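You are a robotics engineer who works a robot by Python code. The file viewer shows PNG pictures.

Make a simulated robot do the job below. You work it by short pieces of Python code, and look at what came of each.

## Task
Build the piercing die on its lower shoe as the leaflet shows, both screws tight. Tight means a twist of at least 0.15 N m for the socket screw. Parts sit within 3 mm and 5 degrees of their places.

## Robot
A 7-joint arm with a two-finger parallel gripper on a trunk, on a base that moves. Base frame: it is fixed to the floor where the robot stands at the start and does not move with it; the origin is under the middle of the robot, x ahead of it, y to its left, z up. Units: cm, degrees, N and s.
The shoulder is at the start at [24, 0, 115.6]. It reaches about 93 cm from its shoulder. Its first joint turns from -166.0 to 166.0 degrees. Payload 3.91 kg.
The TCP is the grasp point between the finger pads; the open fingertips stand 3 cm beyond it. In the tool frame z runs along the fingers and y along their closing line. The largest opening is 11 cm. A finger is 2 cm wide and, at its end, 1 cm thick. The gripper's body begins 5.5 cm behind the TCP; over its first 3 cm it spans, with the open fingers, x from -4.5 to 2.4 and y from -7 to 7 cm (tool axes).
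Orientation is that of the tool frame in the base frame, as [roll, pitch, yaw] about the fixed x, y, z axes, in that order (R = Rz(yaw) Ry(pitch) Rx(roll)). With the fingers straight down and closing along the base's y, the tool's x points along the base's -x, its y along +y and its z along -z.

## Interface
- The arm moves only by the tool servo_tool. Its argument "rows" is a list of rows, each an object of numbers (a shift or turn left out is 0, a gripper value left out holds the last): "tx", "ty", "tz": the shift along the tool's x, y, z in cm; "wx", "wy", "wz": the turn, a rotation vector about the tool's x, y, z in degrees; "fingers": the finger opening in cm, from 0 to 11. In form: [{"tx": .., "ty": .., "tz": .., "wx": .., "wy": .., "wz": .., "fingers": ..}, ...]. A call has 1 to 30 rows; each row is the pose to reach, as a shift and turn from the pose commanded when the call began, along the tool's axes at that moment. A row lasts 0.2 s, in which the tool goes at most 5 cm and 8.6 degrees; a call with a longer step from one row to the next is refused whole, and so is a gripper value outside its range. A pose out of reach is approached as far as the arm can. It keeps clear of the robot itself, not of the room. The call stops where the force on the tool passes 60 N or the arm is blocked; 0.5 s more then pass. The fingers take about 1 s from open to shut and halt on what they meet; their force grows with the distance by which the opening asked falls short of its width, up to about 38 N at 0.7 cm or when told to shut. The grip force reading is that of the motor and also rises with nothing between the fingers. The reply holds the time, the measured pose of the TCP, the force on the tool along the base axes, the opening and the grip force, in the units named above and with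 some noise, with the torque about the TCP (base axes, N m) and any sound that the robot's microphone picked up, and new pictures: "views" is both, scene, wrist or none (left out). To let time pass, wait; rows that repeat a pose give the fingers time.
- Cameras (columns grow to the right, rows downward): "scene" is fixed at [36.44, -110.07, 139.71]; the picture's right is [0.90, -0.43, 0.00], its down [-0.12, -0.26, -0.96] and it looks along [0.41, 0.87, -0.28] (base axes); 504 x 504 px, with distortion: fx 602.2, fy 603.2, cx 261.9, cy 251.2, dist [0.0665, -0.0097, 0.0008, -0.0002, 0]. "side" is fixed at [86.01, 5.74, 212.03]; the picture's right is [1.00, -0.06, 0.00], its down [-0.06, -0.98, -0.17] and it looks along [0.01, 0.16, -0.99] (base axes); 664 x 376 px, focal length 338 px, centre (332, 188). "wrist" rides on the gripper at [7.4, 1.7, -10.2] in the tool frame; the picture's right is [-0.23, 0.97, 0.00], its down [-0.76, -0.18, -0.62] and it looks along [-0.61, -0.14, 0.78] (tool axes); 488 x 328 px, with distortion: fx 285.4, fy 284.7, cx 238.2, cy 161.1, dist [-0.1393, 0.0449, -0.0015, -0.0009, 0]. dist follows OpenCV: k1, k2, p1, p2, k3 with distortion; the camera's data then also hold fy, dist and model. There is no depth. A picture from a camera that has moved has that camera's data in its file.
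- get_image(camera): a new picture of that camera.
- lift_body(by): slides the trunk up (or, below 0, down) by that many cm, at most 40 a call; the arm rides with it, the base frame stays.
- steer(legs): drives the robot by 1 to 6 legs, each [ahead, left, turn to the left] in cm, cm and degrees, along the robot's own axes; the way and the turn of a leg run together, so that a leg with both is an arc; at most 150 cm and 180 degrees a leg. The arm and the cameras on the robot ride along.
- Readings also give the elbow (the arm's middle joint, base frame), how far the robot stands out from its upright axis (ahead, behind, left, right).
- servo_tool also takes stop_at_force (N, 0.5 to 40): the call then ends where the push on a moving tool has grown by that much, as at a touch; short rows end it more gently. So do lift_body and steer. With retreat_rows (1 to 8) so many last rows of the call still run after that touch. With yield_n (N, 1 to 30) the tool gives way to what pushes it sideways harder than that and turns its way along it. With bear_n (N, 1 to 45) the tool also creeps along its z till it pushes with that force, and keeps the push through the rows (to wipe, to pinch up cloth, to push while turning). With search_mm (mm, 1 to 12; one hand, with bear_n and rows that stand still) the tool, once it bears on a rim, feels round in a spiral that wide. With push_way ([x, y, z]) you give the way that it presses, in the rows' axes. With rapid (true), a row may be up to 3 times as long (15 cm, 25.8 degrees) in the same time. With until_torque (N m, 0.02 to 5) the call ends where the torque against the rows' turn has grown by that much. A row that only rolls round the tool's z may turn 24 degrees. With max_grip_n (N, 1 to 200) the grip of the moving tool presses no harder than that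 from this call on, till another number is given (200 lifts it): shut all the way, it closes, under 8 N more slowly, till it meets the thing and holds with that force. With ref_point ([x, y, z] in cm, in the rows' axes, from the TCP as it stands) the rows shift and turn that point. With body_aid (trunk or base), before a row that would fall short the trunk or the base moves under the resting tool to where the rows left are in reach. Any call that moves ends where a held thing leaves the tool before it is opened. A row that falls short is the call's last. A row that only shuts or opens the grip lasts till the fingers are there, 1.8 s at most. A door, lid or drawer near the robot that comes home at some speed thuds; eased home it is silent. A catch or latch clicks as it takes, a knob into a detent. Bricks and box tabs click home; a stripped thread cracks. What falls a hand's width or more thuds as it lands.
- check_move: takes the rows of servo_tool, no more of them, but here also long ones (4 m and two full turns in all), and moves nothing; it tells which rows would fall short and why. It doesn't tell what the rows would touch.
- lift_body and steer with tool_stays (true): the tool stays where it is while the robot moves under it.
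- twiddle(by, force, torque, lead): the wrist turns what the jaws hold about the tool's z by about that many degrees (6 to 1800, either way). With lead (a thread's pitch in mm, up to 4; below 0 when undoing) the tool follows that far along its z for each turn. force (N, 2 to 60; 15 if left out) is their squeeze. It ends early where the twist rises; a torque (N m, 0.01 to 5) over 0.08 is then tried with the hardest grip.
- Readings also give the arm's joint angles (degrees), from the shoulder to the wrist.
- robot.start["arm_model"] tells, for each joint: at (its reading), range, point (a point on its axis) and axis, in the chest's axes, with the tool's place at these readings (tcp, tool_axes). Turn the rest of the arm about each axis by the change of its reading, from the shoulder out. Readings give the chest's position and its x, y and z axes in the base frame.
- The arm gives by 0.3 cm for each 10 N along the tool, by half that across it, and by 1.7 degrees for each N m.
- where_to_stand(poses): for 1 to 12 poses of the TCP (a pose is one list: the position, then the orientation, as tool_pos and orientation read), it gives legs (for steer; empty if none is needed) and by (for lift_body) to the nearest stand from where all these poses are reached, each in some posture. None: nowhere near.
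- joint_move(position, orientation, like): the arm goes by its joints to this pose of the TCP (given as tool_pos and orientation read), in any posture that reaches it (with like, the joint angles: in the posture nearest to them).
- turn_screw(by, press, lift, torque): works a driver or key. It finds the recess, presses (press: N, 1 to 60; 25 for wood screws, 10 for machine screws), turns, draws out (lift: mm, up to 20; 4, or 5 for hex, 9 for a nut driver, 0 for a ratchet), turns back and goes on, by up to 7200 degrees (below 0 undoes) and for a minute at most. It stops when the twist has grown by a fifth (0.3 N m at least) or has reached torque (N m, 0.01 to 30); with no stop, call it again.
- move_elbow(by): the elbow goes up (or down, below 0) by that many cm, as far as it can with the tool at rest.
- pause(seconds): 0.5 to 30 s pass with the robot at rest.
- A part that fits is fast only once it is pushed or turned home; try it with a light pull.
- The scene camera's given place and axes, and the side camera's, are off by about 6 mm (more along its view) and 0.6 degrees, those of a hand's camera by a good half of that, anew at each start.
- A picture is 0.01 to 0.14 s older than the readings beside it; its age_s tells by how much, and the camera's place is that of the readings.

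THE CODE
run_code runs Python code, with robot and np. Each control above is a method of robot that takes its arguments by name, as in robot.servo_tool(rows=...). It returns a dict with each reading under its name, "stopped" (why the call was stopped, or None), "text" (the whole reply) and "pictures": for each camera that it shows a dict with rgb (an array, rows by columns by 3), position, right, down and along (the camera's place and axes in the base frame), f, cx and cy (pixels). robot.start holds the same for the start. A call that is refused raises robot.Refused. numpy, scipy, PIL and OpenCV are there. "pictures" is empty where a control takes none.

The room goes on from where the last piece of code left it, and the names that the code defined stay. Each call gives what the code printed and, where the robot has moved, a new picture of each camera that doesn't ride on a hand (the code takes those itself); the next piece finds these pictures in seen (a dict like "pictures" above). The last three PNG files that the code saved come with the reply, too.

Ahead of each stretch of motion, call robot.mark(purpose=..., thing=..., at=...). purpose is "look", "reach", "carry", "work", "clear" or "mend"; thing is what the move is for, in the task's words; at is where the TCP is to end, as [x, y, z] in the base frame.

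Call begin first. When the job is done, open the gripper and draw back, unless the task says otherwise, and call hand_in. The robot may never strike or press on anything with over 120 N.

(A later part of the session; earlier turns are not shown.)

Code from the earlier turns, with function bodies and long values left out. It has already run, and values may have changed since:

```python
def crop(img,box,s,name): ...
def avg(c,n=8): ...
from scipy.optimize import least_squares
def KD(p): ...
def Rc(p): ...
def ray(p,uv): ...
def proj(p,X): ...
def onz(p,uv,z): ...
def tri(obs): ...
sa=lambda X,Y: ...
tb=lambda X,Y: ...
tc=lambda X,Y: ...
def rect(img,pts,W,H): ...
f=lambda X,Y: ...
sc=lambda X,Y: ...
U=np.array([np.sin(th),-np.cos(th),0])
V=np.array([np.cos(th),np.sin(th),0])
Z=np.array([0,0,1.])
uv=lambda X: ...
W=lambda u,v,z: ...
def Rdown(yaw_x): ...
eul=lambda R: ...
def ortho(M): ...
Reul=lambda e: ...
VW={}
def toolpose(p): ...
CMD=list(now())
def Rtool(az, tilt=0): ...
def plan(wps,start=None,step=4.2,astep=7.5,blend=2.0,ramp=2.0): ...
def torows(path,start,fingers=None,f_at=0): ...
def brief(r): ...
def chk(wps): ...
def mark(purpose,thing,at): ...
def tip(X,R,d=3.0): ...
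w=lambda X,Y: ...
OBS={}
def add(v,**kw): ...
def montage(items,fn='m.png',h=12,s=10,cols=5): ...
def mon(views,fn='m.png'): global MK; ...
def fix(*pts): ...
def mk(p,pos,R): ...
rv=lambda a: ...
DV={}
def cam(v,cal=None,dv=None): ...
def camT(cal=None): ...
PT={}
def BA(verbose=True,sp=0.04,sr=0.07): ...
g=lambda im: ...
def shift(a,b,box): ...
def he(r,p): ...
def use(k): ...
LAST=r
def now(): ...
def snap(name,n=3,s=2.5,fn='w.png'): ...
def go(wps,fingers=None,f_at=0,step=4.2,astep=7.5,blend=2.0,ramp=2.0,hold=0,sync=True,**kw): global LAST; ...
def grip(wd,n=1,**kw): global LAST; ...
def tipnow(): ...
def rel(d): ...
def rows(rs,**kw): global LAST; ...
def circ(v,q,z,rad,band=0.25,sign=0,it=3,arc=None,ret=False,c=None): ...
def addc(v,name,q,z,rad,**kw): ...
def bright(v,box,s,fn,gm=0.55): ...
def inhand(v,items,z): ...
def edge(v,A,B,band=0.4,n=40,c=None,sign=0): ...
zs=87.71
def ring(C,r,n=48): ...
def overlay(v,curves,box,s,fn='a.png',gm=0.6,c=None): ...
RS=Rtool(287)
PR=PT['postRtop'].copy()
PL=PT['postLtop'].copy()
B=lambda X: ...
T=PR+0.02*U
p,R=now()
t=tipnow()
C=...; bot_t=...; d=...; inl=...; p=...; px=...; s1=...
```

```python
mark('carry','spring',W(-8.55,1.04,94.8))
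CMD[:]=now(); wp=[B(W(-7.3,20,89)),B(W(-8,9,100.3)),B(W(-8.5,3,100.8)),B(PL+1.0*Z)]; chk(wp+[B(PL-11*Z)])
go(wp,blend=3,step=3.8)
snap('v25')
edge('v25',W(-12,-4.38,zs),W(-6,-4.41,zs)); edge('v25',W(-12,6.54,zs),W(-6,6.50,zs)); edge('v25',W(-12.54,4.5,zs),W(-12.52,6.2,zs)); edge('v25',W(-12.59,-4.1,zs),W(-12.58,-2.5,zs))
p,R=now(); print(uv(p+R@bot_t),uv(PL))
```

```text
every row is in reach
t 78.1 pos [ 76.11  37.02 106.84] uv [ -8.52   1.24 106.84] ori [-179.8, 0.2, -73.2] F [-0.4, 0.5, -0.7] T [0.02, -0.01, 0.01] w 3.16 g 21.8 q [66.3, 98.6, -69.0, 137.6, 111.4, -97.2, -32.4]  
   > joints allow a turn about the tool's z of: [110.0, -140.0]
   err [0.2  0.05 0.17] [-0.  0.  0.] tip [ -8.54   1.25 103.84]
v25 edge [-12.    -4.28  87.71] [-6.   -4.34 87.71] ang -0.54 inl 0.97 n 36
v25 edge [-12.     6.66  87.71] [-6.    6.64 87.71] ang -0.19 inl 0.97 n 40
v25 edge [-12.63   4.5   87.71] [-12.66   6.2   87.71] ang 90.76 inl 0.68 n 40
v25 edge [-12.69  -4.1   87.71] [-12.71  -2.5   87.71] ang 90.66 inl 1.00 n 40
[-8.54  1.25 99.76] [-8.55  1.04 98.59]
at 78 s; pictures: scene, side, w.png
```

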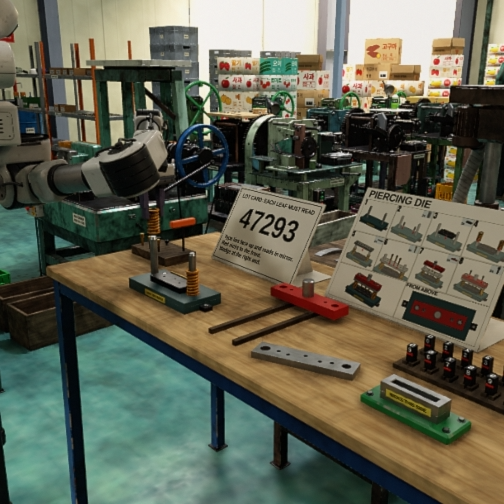

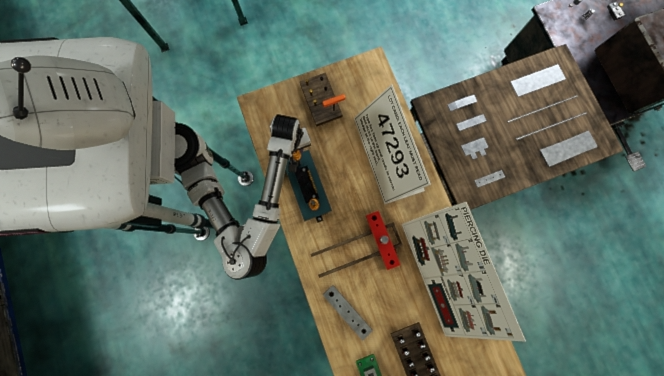

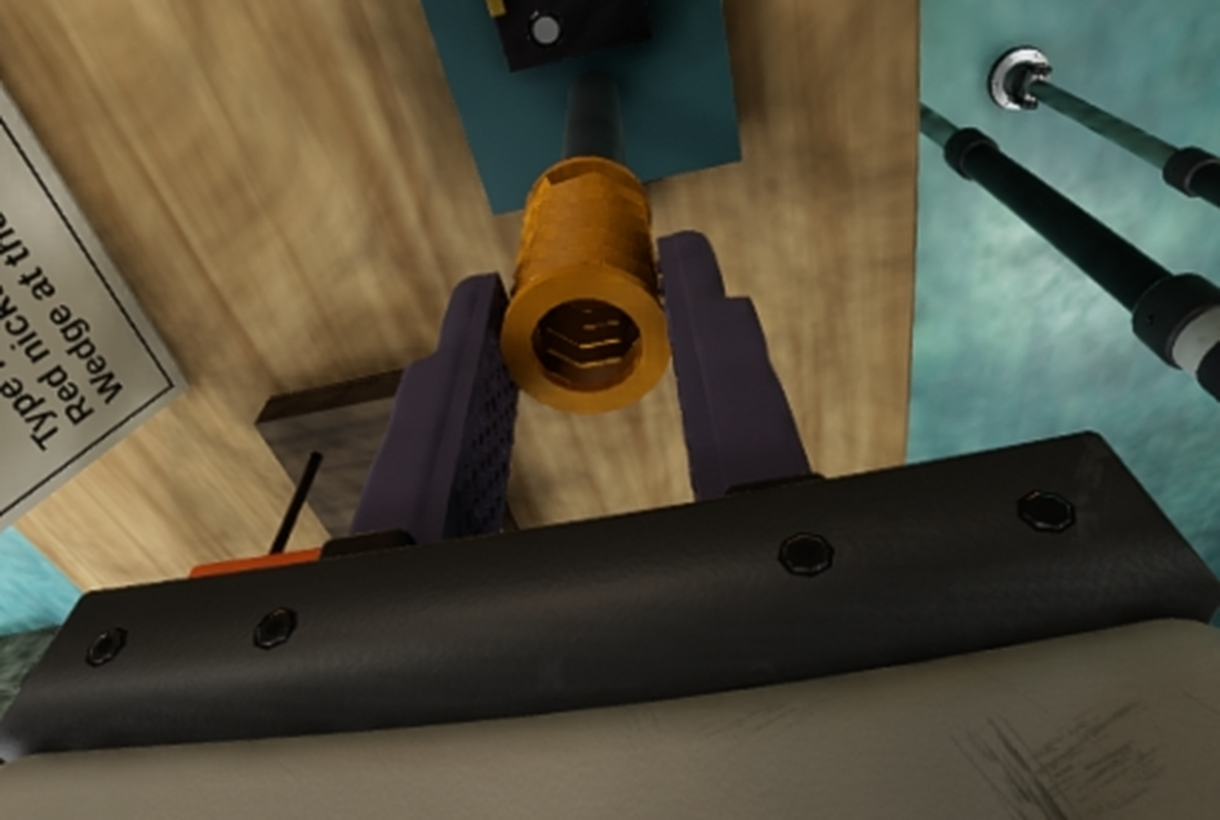

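```python
T=W(-8.63,1.16,PL[2])
go([B(T+0.2*Z),B(T-9.8*Z)],step=1.0,blend=0.3,ramp=1,stop_at_force=8)
if not LAST['stopped']:
    go([B(T-11.5*Z)],step=0.25,blend=0.01,ramp=0,stop_at_force=6,sync=False)
p,R=now(); print(uv(p+R@bot_t)); snap('v26')
```

```text
t 82.8 pos [75.78 37.05 95.94] uv [-8.65  0.93 95.94] ori [-179.7, 0.2, -73.2] F [2.5, 2.7, 0.7] T [0.06, -0.05, 0.05] w 3.16 g 21.9 q [67.1, 91.9, -87.4, 142.4, 93.1, -89.9, -31.3]  
   > joints allow a turn about the tool's z of: [200.0, -140.0]
   err [-0.21 -0.03  0.07] [ 0.03 -0.1  -0.  ] tip [-8.66  0.95 92.94]
t 84.6 pos [75.84 36.96 94.68] uv [-8.55  0.97 94.68] ori [-179.8, 0.2, -73.2] F [0.3, 0.3, 0.5] T [0.0, 0.04, -0.02] w 3.16 g 22.1 q [67.0, 91.0, -89.5, 142.3, 91.0, -89.4, -31.3] STOP stopped in row 7: the force on the tool changed by as much as was asked; the commanded pose now lies on the row's line, as far along as the tool got
   > joints allow a turn about the tool's z of: [200.0, -140.0]
   > stopped in row 7: the force on the tool changed by as much as was asked; the commanded pose now lies on the row's line, as far along as the tool got
   err [-0.15 -0.12  0.51] [ 0.  0. -0.] tip [-8.56  0.98 91.68]
[-8.56  0.98 87.6 ]
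at 85 s; pictures: scene, side, w.png
```

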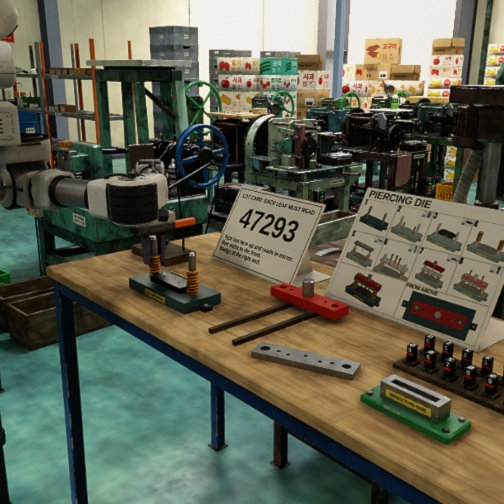

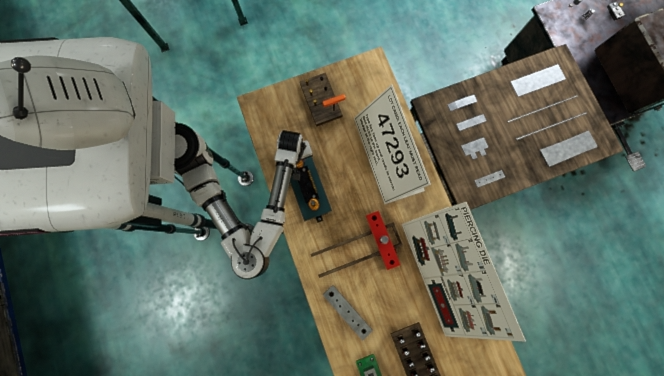

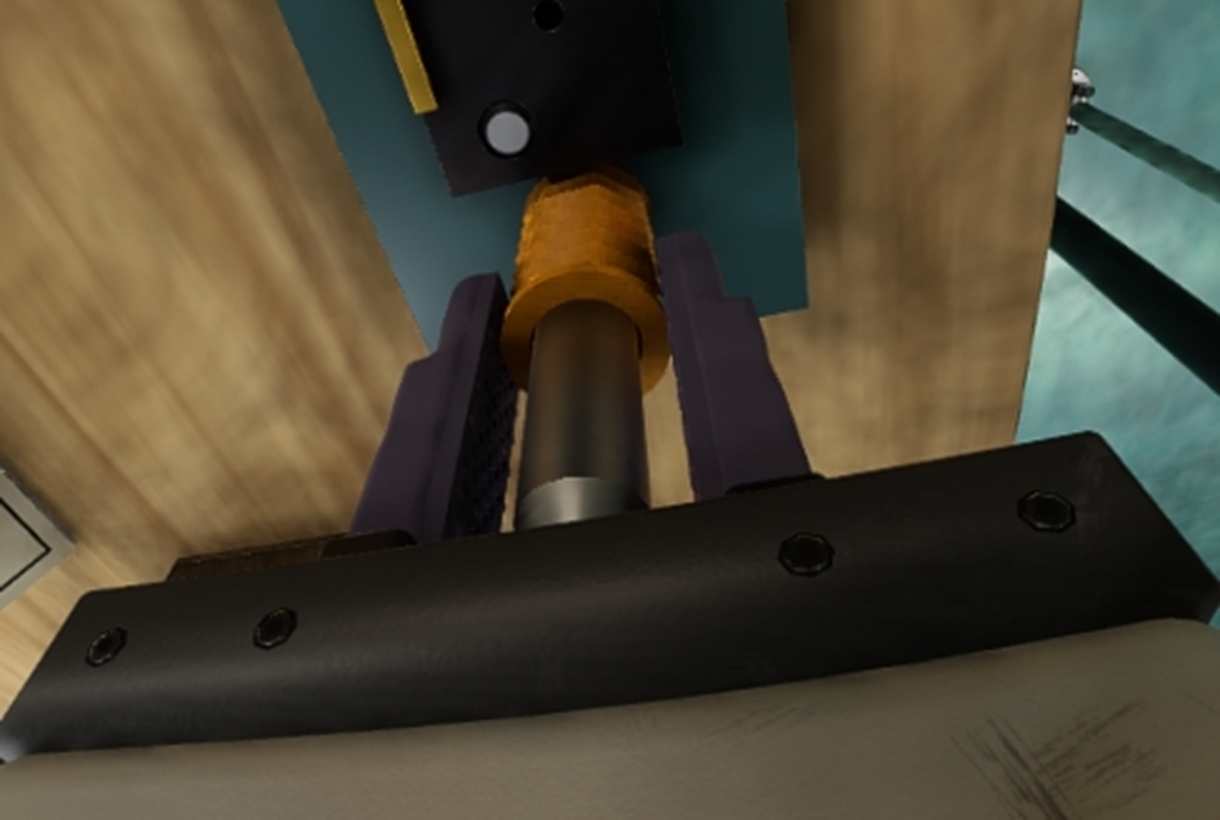

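```python
R4=Rtool(308.5); G=W(48.0,-1.5,0); t=tipnow()
wp=[tip(t+3*Z+1*U,RS),tip(W(-3,1,100.5),RS),tip(W(14,1,101),Rtool(293)),tip(W(42,-2,95),R4),tip(G+90*Z,R4)]
CMD[:]=now(); res=robot.check_move(rows=torows(wp+[tip(G+85.2*Z,R4)],CMD))['text']; print(res)
if res.startswith('every'):
    mark('clear','spring',W(-3,1,103.5))
    grip(5.5)
    mark('reach','punch plate',G+88.3*Z)
    go(wp,blend=3,fingers=7)
    snap('v27')
```

```text
every row is in reach
t 85.4 pos [75.83 37.03 94.75] uv [-8.62  0.98 94.75] ori [-179.8, 0.2, -73.2] F [0.0, 0.0, -0.2] T [0.0, -0.01, 0.02] w 5.44 g 0.0 q [67.2, 91.0, -89.5, 142.4, 91.0, -89.4, -31.5]  
   > mean force: [0.33, 0.69, 0.14]
   > joints allow a turn about the tool's z of: [200.0, -140.0]
t 89.5 pos [ 90.19 -17.95  93.24] uv [48.15 -1.66 93.24] ori [179.6, 0.1, -51.5] F [-0.1, 0.5, 0.1] T [-0.02, 0.0, 0.01] w 6.95 g 0.0 q [73.6, 88.5, -88.0, 47.2, 87.3, -90.7, -154.7]  
   > joints allow a turn about the tool's z of: [330.0, -10.0]
   err [-0.11 -0.19  0.24] [-0.17  0.38  0.  ] tip [48.15 -1.68 90.24]
at 89 s; pictures: scene, side, w.png
```

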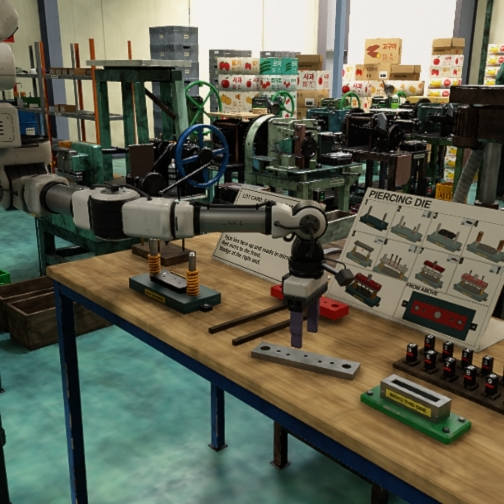

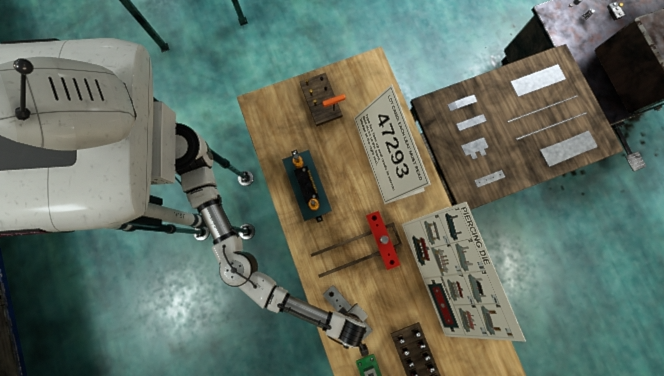

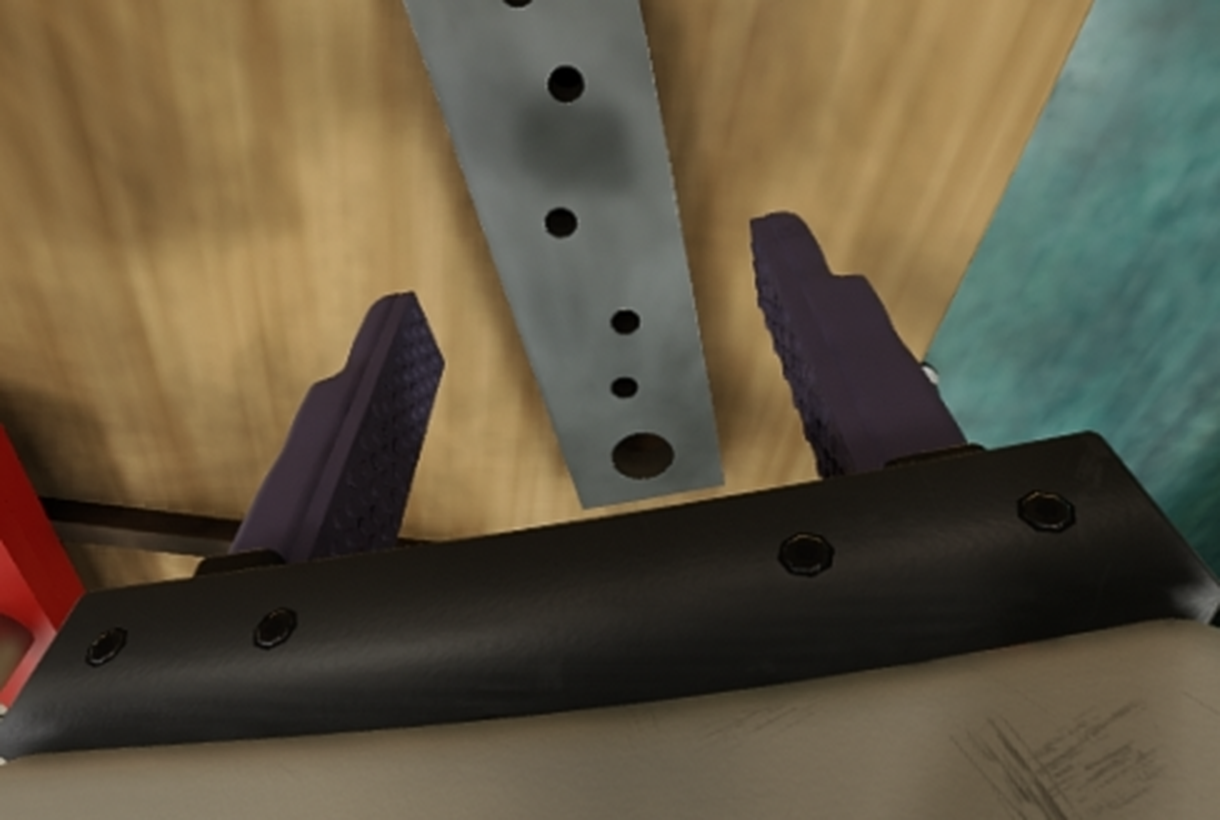

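```python
zg=86.38
for n,q,rad in [('grH1',(643,456),1.0),('grS1',(623,387),.4),('grP1',(625,321),.4),('grmid',(560,222),.4),('grP3',(565,84),.4)]: addc('v27',n,q,zg,rad,sign=1)
ex=R4[:,0]; ey=R4[:,1]; Gz=G+zg*Z
e1=edge('v27',Gz-9*ex+2.35*ey,Gz+5*ex+2.35*ey); e2=edge('v27',Gz-9*ex-2.35*ey,Gz+5*ex-2.35*ey)
BA(False,0.07,0.08); print(DV['v27'],DV['v7'],DV['v8'])
for n in ['grH1','grS1','grP1','grmid','grH2','postLtop','postRtop','holeL','holeR']: print(n,uv(PT[n]))
Hs={n:onz(cam('v27'),OBS[('v27',n)],zg) for n in ['grH1','grS1','grP1','grmid','grP3']}
for n,X in Hs.items(): print(n,(X-Gz)@ex,(X-Gz)@ey)
print([(X-Gz)@ey for X in e1+e2])
overlay('v11',[ring(onz(cam('v11'),w(346,365),98.59)-z*Z,.97) for z in (0.65,3,10.9)],(80,20,260,200),6)
overlay('S0',[ring(PT['grH1'],1.0,16),ring(PT['grH2'],1.0,16)],(245,335,365,385),10,'b.png',gm=1)
```

```text
v27 grH1 moved [-0.12  0.27] [40.27 -4.56 86.38] dia 2.026 inl 0.98
v27 grS1 moved [0.59 0.32] [42.97 -3.51 86.38] dia 0.796 inl 1.00
v27 grP1 moved [0.21 0.53] [45.25 -3.16 86.38] dia 0.807 inl 1.00
v27 grmid moved [0.4  0.42] [47.98 -1.03 86.38] dia 0.821 inl 1.00
v27 grP3 moved [0.39 0.18] [51.44 -0.75 86.38] dia 0.828 inl 1.00
v27 edge [40.53 -7.14 86.38] [53.58 -2.06 86.38] ang 21.27 inl 1.00 n 39
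v27 edge [38.73 -2.48 86.38] [51.78  2.59 86.38] ang 21.23 inl 0.88 n 40
fing [-0.17  0.02  0.04  0.21  0.06 -0.16  0.18 -0.46 -0.08 -0.06  0.33  0.01 -0.39  0.14] [-0.04  0.06 -0.02]
cost 33.152179104591305 143 {'he': array([-0.05,  0.06,  0.01,  0.26,  0.24,  0.01]), 'S': array([ 0.41, -0.93, -0.49,  0.06,  0.13, -0.37]), 'T': array([0.52, 0.32, 0.29, 0.  , 0.05, 0.2 ])} sd [0.04 0.03 0.07 0.12 0.08 0.08]
[-0.01  0.05  0.01  0.01 -0.   -0.01] [ 0.06 -0.05  0.01 -0.01 -0.01  0.02] [-0.02 -0.01  0.05 -0.    0.02  0.  ]
grH1 [40.19 -4.56 86.34]
grS1 [42.88 -3.52 86.33]
grP1 [45.16 -3.17 86.33]
grmid [47.9  -1.03 86.34]
grH2 [56.01  1.58 86.34]
postLtop [-8.53  1.03 98.57]
postRtop [ 8.32  0.92 98.01]
holeL [-5.48  2.03 87.69]
holeR [ 5.27  1.95 87.69]
grH1 -8.294552699519915 0.06573768759354479
grS1 -5.402855097946411 0.056813230630276226
grP1 -3.1517849320291456 0.552515165728341
grmid 0.15719011720389606 -0.4456136974013515
grP3 3.474203655330523 0.5375520078927283
[np.float64(2.5583167912132447), np.float64(2.541684412513016), np.float64(-2.438002670255632), np.float64(-2.444149123628902)]
at 89 s; pictures: a.png, b.png
```

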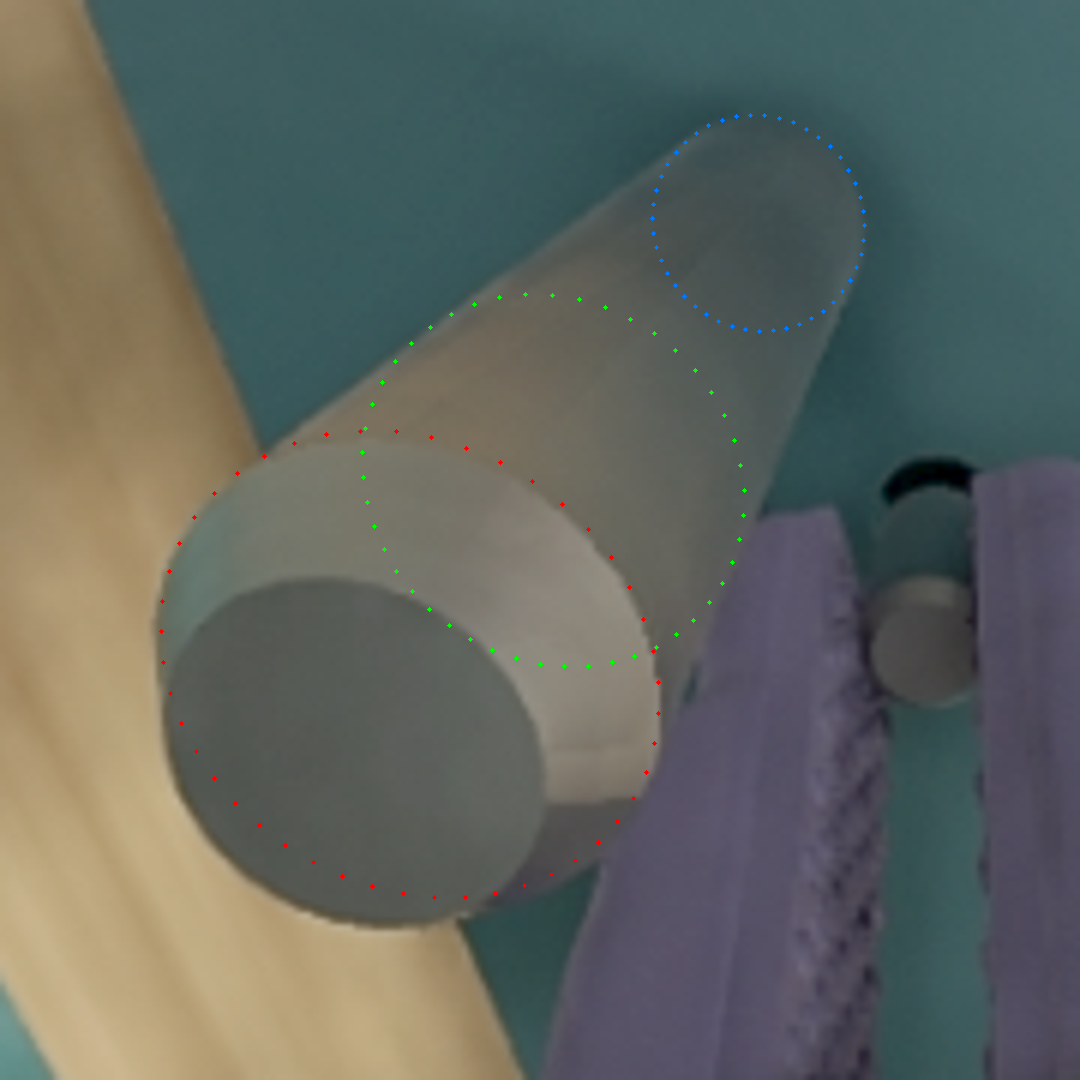

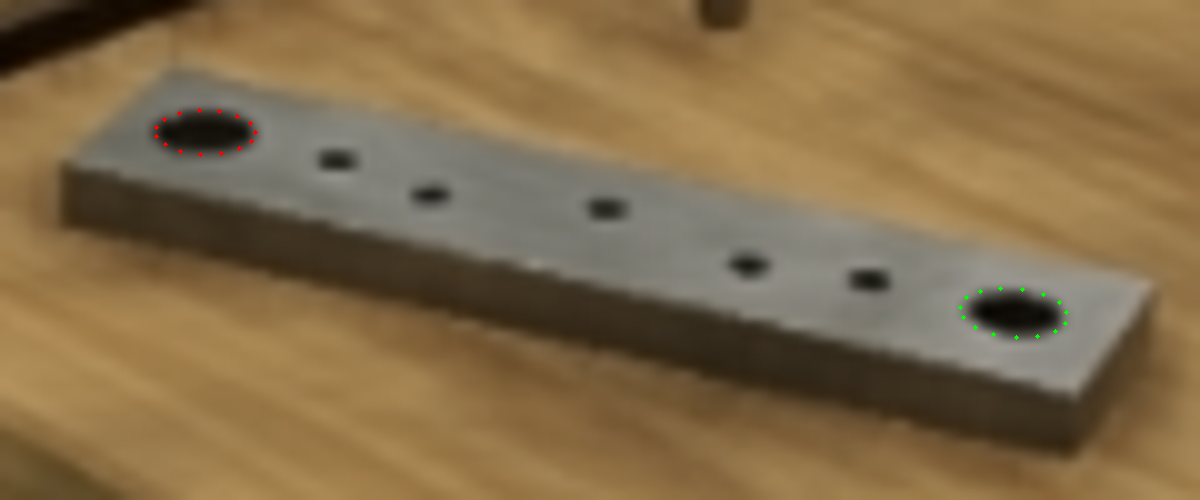

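```python
Gc=G+0.157*ex+0.055*ey; R4=Rtool(308.55)
go([tip(Gc+85.3*Z,R4)],step=2,fingers=6.5)
grip(0,max_grip_n=200); snap('v28'); p,RG=now()
def plate_fit(v,model,x0,free=(0,1,2,5),band=.2):
    # pose of a plate in the tool frame from its holes: x=[tx,ty,tz,rx,ry,rz]
    p,R=VW[v]['tp'],VW[v]['tR']; x=np.array(x0,float); M=np.array([m[0] for m in model],float); px=[]
    pts=lambda x:x[:3]+M@rv(x[3:]).T
    for X,m in zip(pts(x),model):
        Xw=p+R@X; q,C,d,inl=circ(v,proj(cam(v),Xw)[0],Xw[2],m[1],band=band,sign=m[2]); px.append(q); print('  ',q,'%.3f %.2f'%(d,inl))
    fr=list(free)
    def res(y):
        x[fr]=y; return (proj(camT(),pts(x))-np.array(px)).ravel()
    s=least_squares(res,x[fr]); x[fr]=s.x; print('fit',x,s.fun); return x
GM=[([3.312,.5,0],.405,1),([0,-.5,0],.405,1),([-3.312,.5,0],.405,1)]
xg=plate_fit('v28',GM,[0,0,p[2]-zg,0,0,0])
```

```text
t 90.8 pos [ 90.54 -17.87  88.26] uv [48.17 -1.3  88.26] ori [179.7, -0.3, -51.6] F [0.5, 0.0, -0.2] T [0.02, 0.01, -0.02] w 6.46 g 0.1 q [72.9, 84.2, -88.4, 45.9, 84.5, -86.9, -155.3]  
   > joints allow a turn about the tool's z of: [330.0, -10.0]
   err [ 0.18  0.05 -0.04] [-0.42  0.05 -0.15] tip [48.19 -1.31 85.26]
t 92.1 pos [ 90.51 -17.9   88.27] uv [48.19 -1.34 88.27] ori [179.8, -0.2, -51.6] F [-0.1, 0.3, 0.1] T [-0.07, 0.25, -0.02] w 5.01 g 37.8 q [72.8, 84.2, -88.3, 45.7, 84.5, -87.0, -155.4]  
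   > mean force: [-0.63, -0.46, 0.18]
   > joints allow a turn about the tool's z of: [330.0, -10.0]
   [228.01  64.27] 0.823 1.00
   [225.21 131.63] 0.818 1.00
   [256.91 176.39] 0.826 1.00
fit [-0.07  0.    1.92  0.    0.   -0.06] [ 0.07  0.02 -0.16 -0.    0.09 -0.03]
at 92 s; pictures: scene, side, w.png
```

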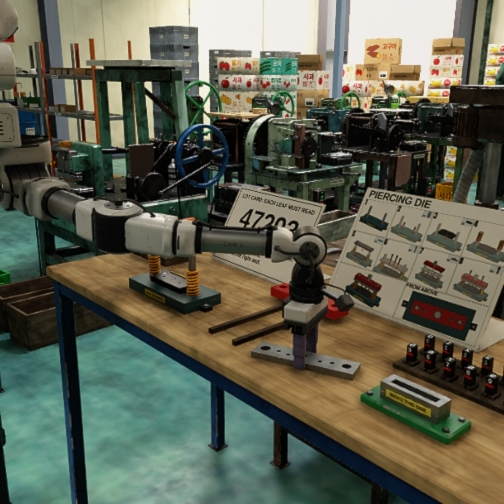

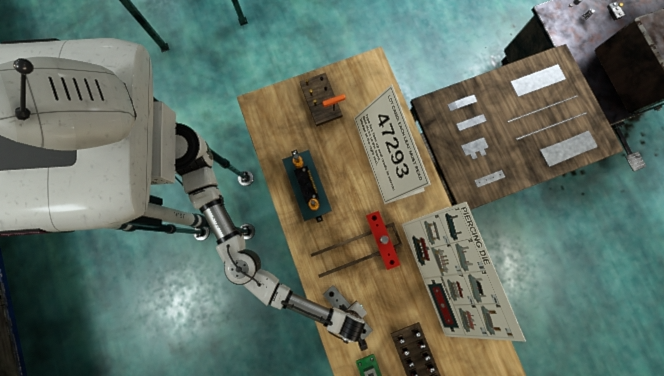

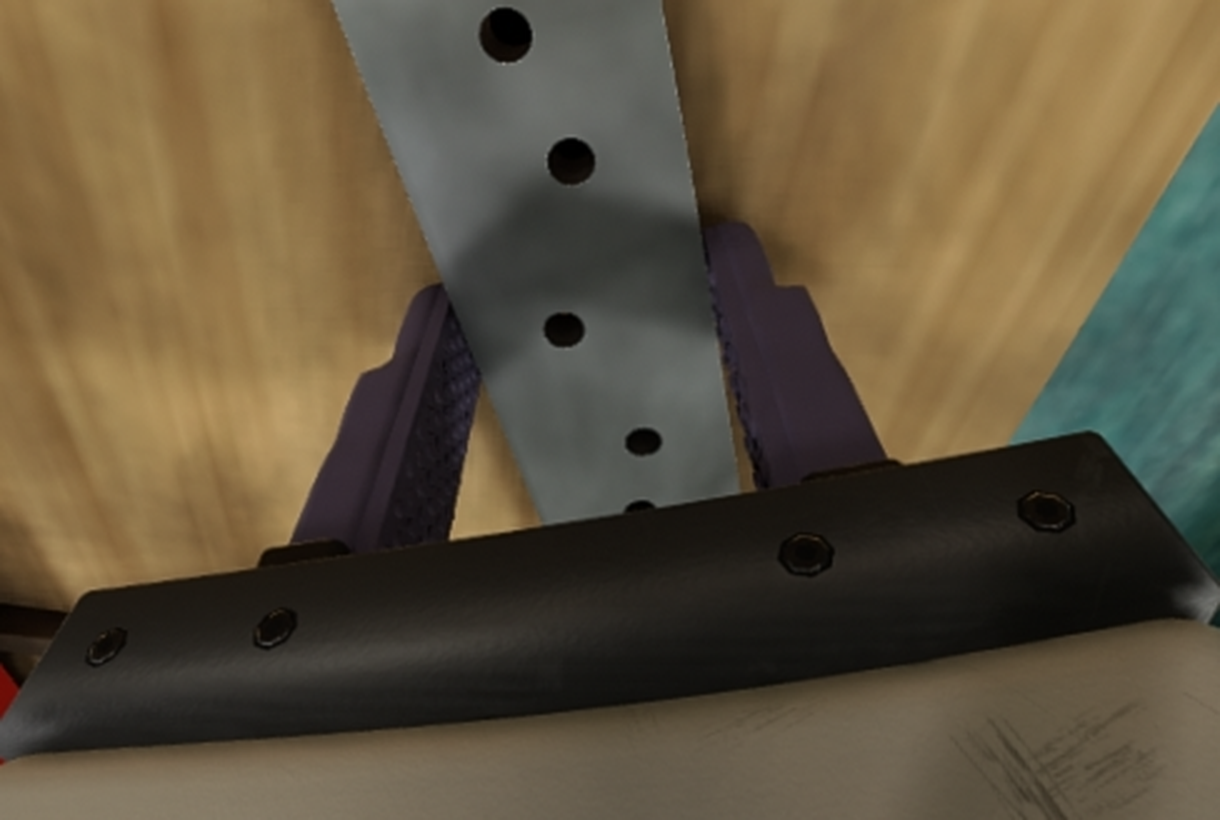

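```python
SC=(PT['postLtop']+PT['postRtop'])/2; SC[2]=0; print(uv(SC))
RP=Rtool(286.92)
mark('carry','punch plate',SC+97*Z)
t=now()[0]; off=-RP@np.array([xg[0],xg[1],0])
go([(t+4*Z,RG),(W(34,-0.5,102),Rtool(299)),(W(20,1,104.2),RP),(SC+off+2*U+103.9*Z,RP),(SC+off+102.8*Z,RP)],blend=2.5,step=3.8)
snap('v29'); p,R=now()
xg=plate_fit('v29',GM+[([5.56,0,0],.405,1)],xg,free=(0,1,2,4,5))
edge('v29',W(-3,-4.43,zs),W(4,-4.47,zs))
s=avg('scene',4); crop(s['rgb'],(130,190,240,320),8,'b.png')
```

```text
[-0.1   0.97  0.  ]
t 95.9 pos [ 78.17  28.96 102.9 ] uv [ -0.22   0.81 102.9 ] ori [-179.8, 0.2, -72.8] F [0.2, -0.4, -10.2] T [-0.01, -0.03, -0.06] w 5.01 g 38.0 q [79.2, 96.8, -76.9, 135.6, 104.1, -94.0, -49.4]  
   > joints allow a turn about the tool's z of: [130.0, -120.0]
   err [-0.21  0.13  0.1 ] [ 0.25 -0.13  0.28] tip [-0.23  0.82 99.9 ]
   [227.98  64.31] 0.830 1.00
   [225.1  131.63] 0.829 1.00
   [256.85 176.39] 0.824 1.00
   [201.76  13.87] 0.835 1.00
fit [-0.07  0.    1.92  0.    0.03 -0.03] [ 0.05 -0.02 -0.13  0.    0.08 -0.01  0.01  0.02]
v29 edge [-3.   -4.49 87.71] [ 4.   -4.53 87.71] ang -0.31 inl 1.00 n 31
at 96 s; pictures: scene, side, w.png, b.png
```

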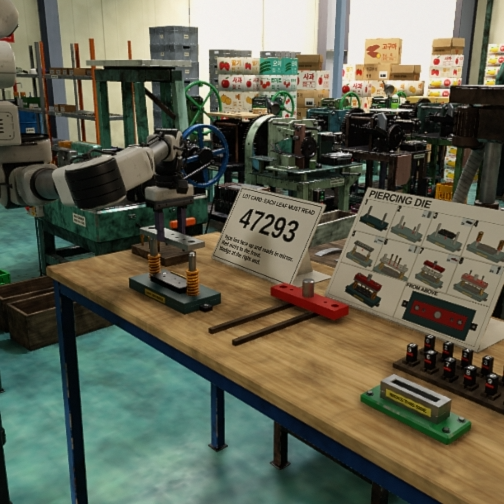

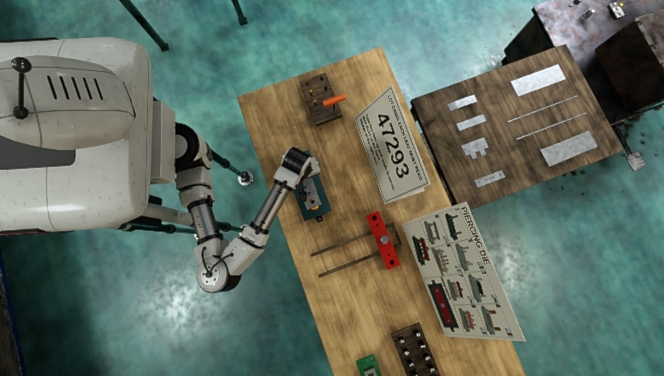

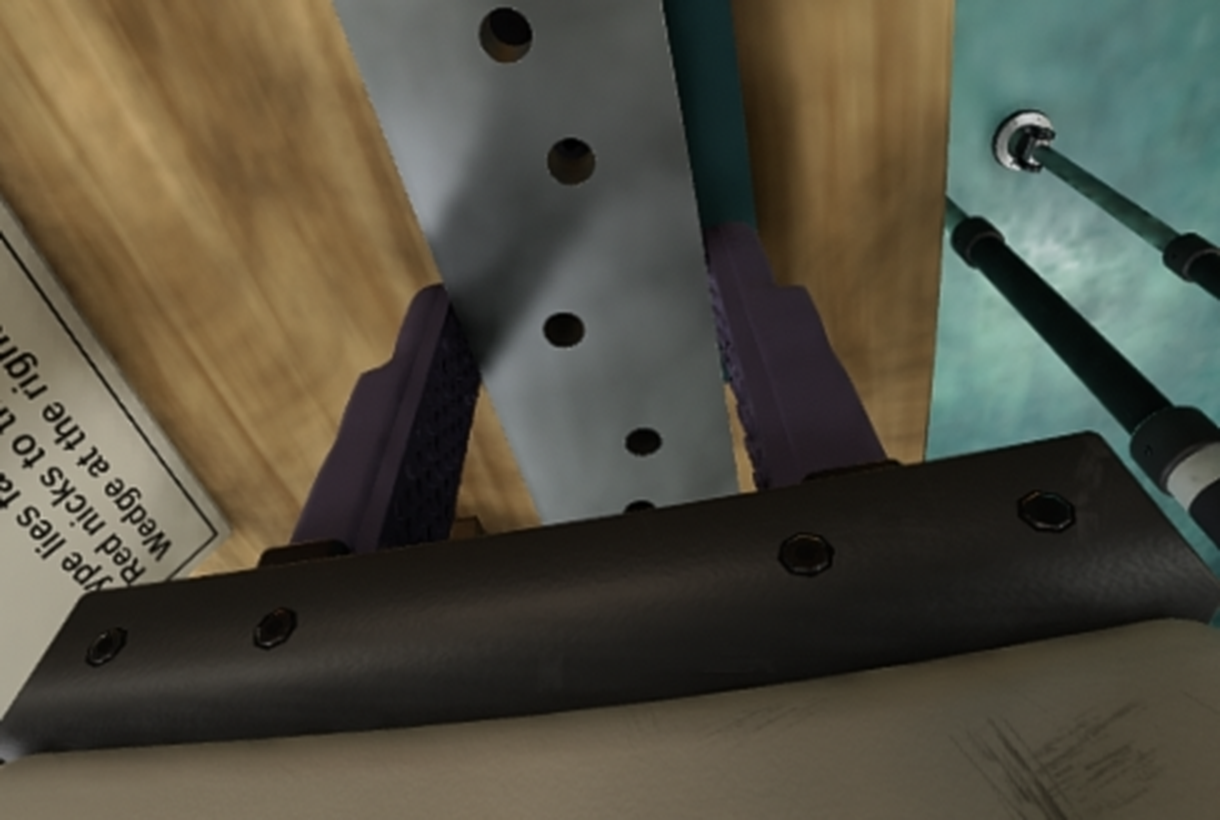

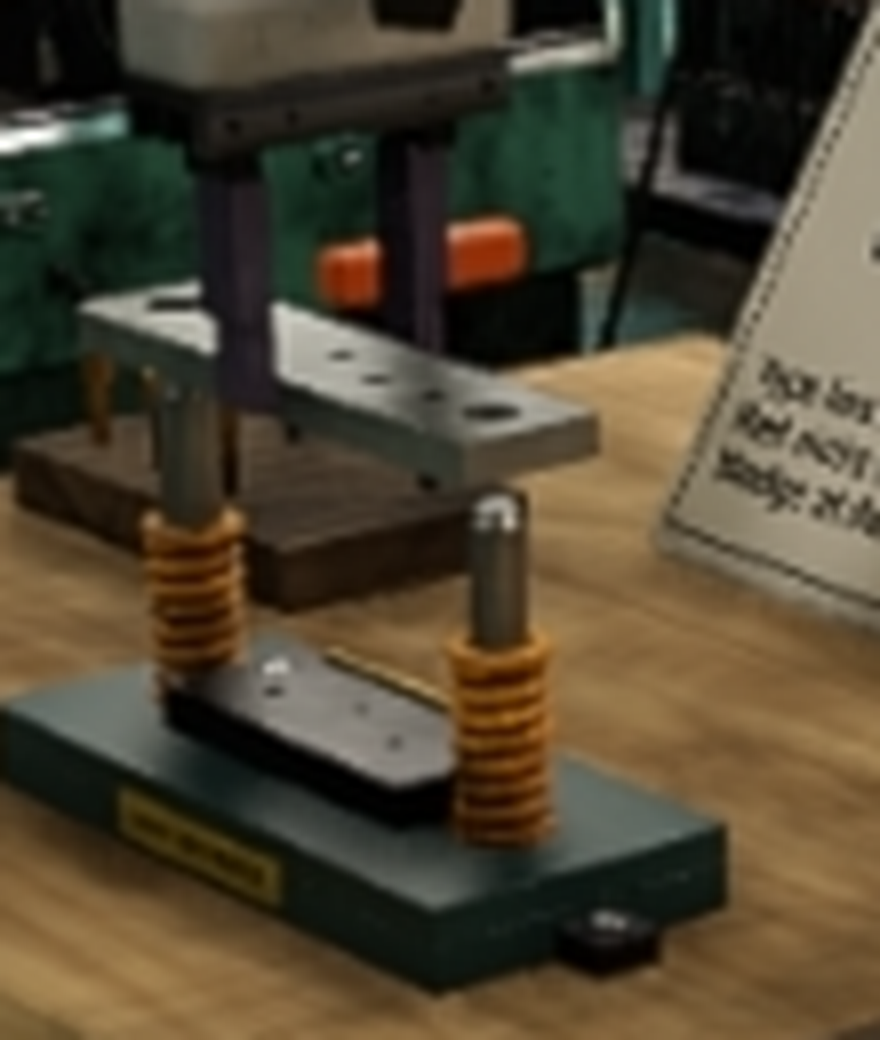

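```python
montage([('a',VW['v25']['rgb'],w(173,385)),('b',VW['v29']['rgb'],w(217,535)),('c',VW['v29']['rgb'],w(727,380)),('d',VW['v23']['rgb'],w(466,484)),('e',VW['v29']['rgb'],w(477,517))])
for v,q in [('v25',(173,385)),('v29',(217,535)),('v23',(466,484))]: print(v,uv(onz(cam(v),w(*q),85.6)))
print(uv(onz(cam('v29'),w(727,380),zs)))
p,R=now(); print(proj(cam(s),p+R@np.array([8.37,0,1.92])),(130+488/8-.5,190+412/8-.5),proj(cam(s),PT['postRtop']),(130+495/8-.5,190+507/8-.5))
```

```text
v25 [-18.52  28.58  85.6 ]
v29 [-18.97  28.65  85.6 ]
v23 [-18.79  28.24  85.6 ]
[-12.61  -2.46  87.71]
[[190.32 240.76]] (190.5, 241.0) [[191.48 252.69]] (191.375, 252.875)
at 96 s; pictures: m.png
```

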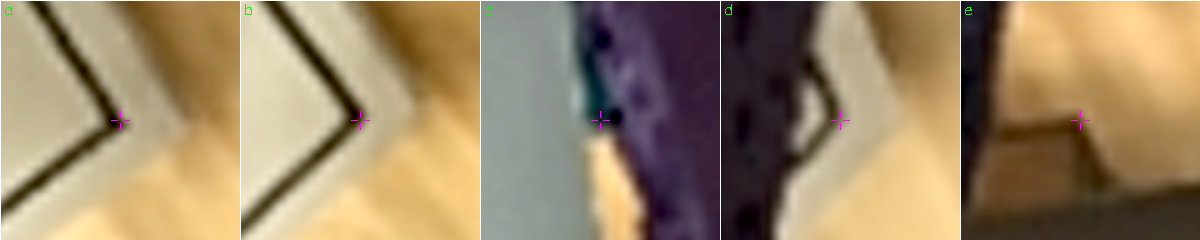

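```python
p,R=now(); q=p+0.12*U+0.08*V
go([(q-0.6*Z,RP),(q-2.8*Z,RP)],step=0.35,blend=0.1,ramp=0,stop_at_force=10)
```

```text
t 98.0 pos [ 78.27  28.84 100.14] uv [ -0.07   0.87 100.14] ori [180.0, 0.1, -73.1] F [0.6, 2.9, -8.8] T [0.14, -0.02, 0.09] w 5.01 g 37.9 q [79.2, 95.4, -81.3, 136.3, 100.1, -92.0, -49.1]  
   > joints allow a turn about the tool's z of: [190.0, -120.0]
   err [-0.01 -0.03  0.04] [ 0.1   0.03 -0.02] tip [-0.08  0.87 97.14]
at 98 s; pictures: scene, side
```

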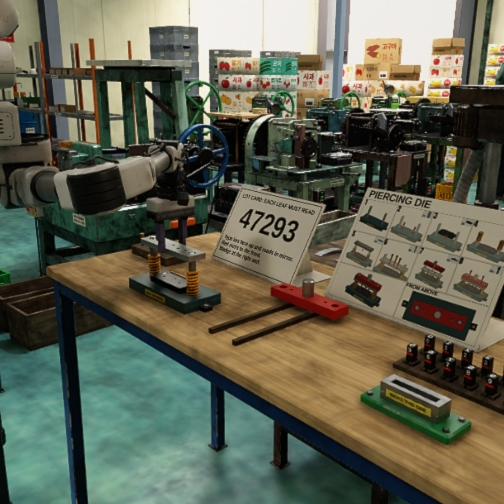

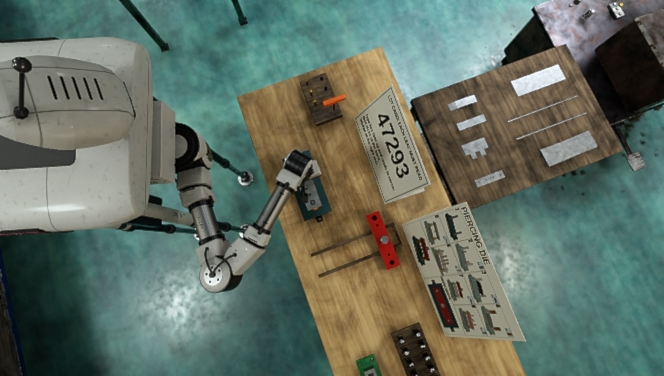

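```python
q=q+np.array([0.02,0.05,0])
go([(q-3.2*Z,RP),(q-6.6*Z,RP)],step=0.35,blend=0.1,ramp=0,stop_at_force=13,sync=False)
snap('v30'); s=avg('scene',4); crop(s['rgb'],(130,190,240,320),8,'b.png')
```

```text
t 100.8 pos [78.38 28.9  96.88] uv [-0.1   0.99 96.88] ori [179.8, -0.1, -73.2] F [-0.5, 1.4, -7.8] T [-0.03, 0.02, 0.02] w 5.01 g 38.1 q [78.9, 93.0, -86.0, 136.8, 95.0, -90.6, -48.6] STOP stopped in row 11: the force on the tool changed by as much as was asked; the commanded pose now lies on the row's line, as far along as the tool got
   > joints allow a turn about the tool's z of: [220.0, -120.0]
   > stopped in row 11: the force on the tool changed by as much as was asked; the commanded pose now lies on the row's line, as far along as the tool got
   err [ 0.08 -0.02  0.58] [-0.15  0.16 -0.12] tip [-0.09  0.98 93.88]
at 101 s; pictures: scene, side, w.png, b.png
```

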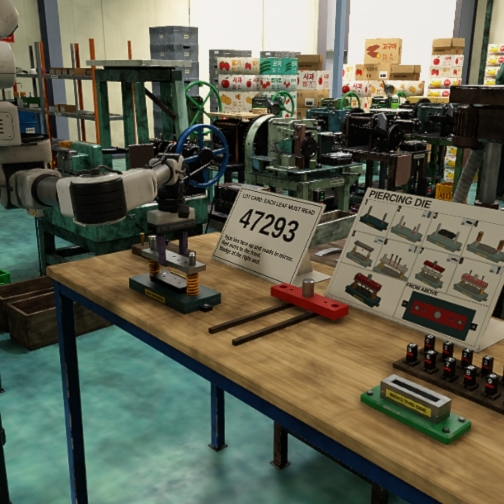

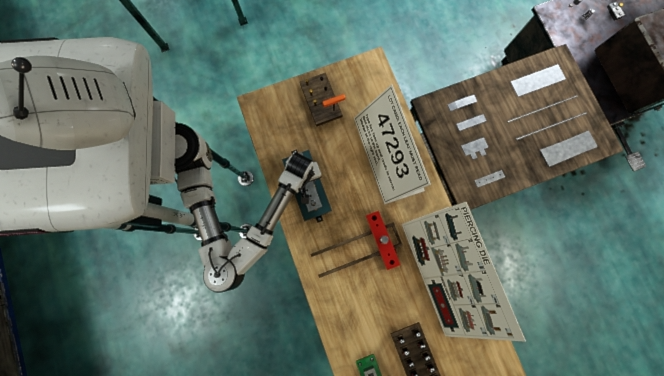

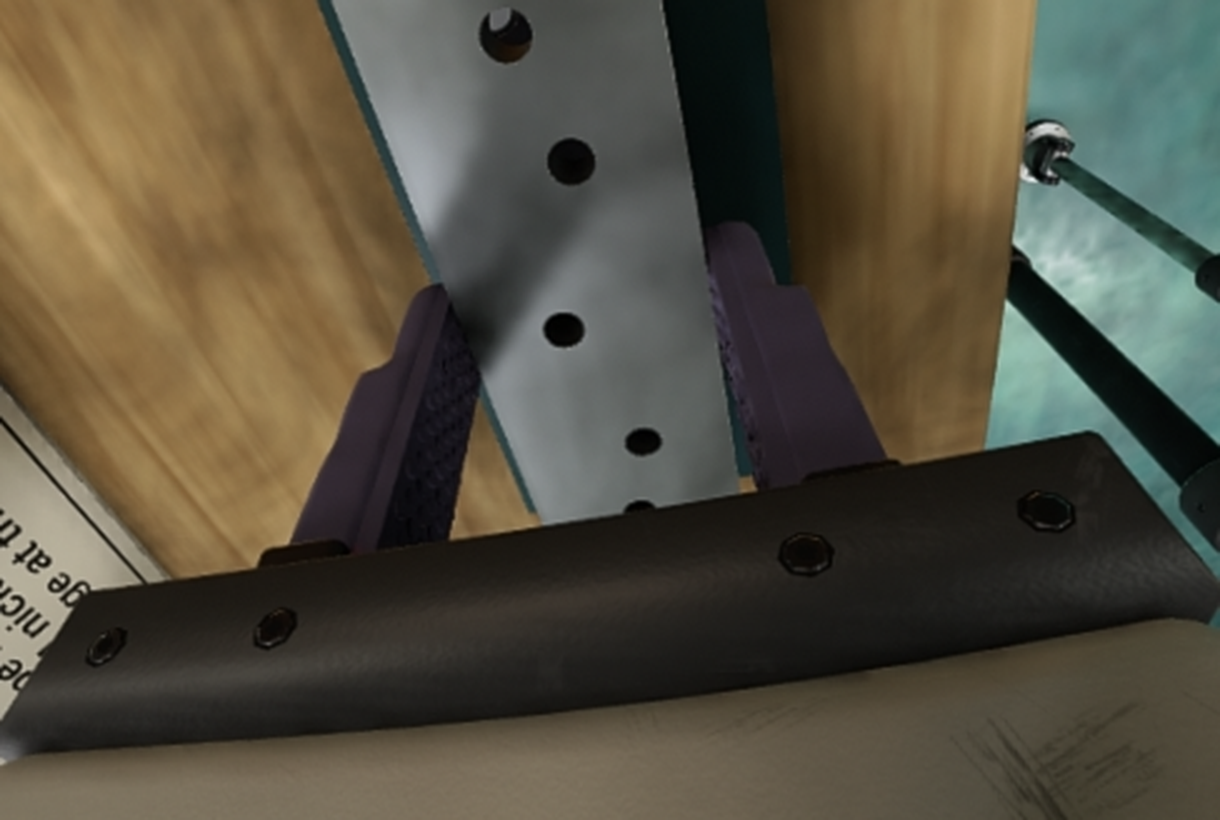

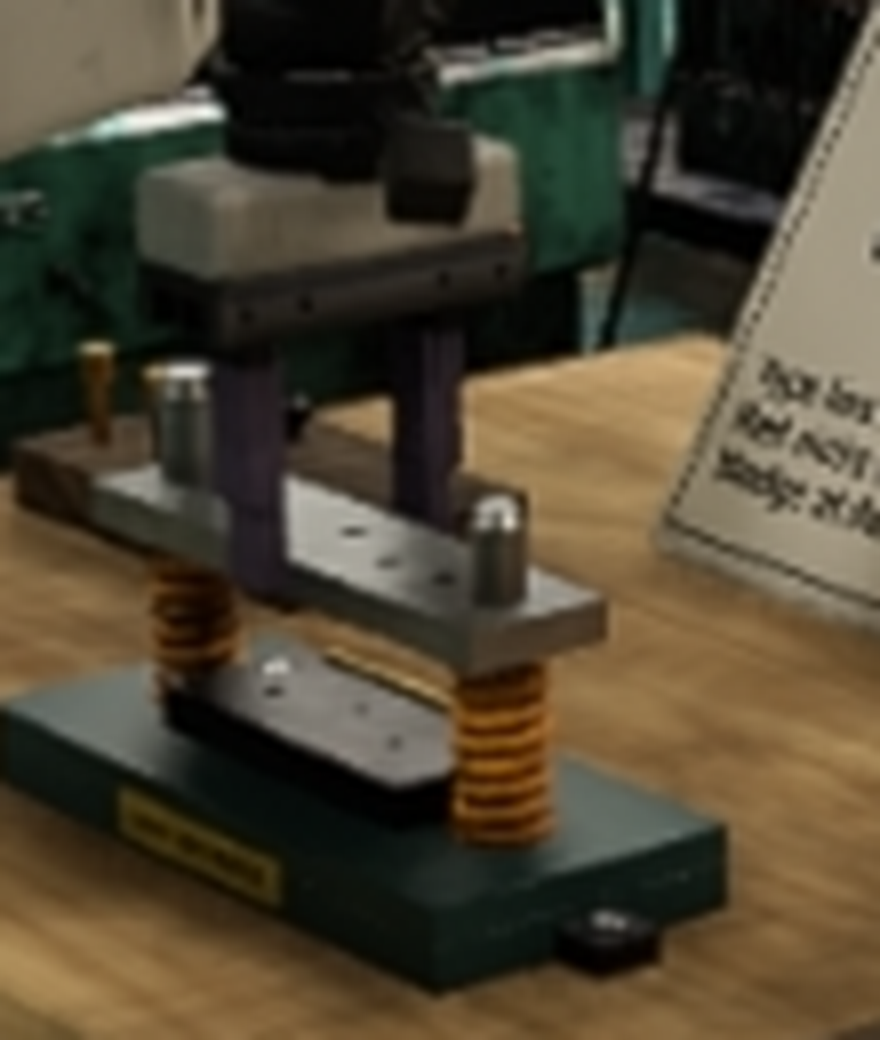

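```python
mark('clear','punch plate',now()[0]+7*Z)
a=rel(-0.2*Z); rows([a,dict(a,fingers=6.4)])
t=tipnow(); p3=PT['p3'].copy(); print(uv(p3),uv(PT['p1']))
mark('reach','punch',p3+2.3*Z)
go([tip(t+4*Z,RP),tip(W(-3,3,101),RP),tip(W(-14,6,101),RP),tip(W(-27.5,11,98),RP),tip(p3+3*Z,RP)],blend=3,fingers=3.2,f_at=4)
snap('v31')
```

```text
t 101.5 pos [78.27 28.64 96.84] uv [ 0.12  0.81 96.84] ori [179.7, -0.1, -73.2] F [-0.3, -0.1, -0.6] T [-0.02, 0.02, 0.01] w 6.38 g 0.0 q [79.0, 92.8, -86.3, 136.8, 94.7, -90.6, -48.8]  
   > joints allow a turn about the tool's z of: [220.0, -120.0]
   tip [ 0.12  0.8  93.84]
[-28.49  15.18  91.16] [-37.48  15.17  91.17]
t 104.4 pos [83.45 60.5  97.31] uv [-28.76  15.23  97.31] ori [-179.8, 0.1, -73.2] F [0.8, 0.7, -0.3] T [-0.02, 0.0, 0.03] w 3.18 g 0.0 q [22.5, 100.2, -92.1, 113.4, 98.4, -83.9, -16.4]  
   > joints allow a turn about the tool's z of: [190.0, -150.0]
   err [-0.03  0.27  0.15] [ 0.15 -0.16 -0.12] tip [-28.76  15.24  94.31]
at 104 s; pictures: scene, side, w.png
```

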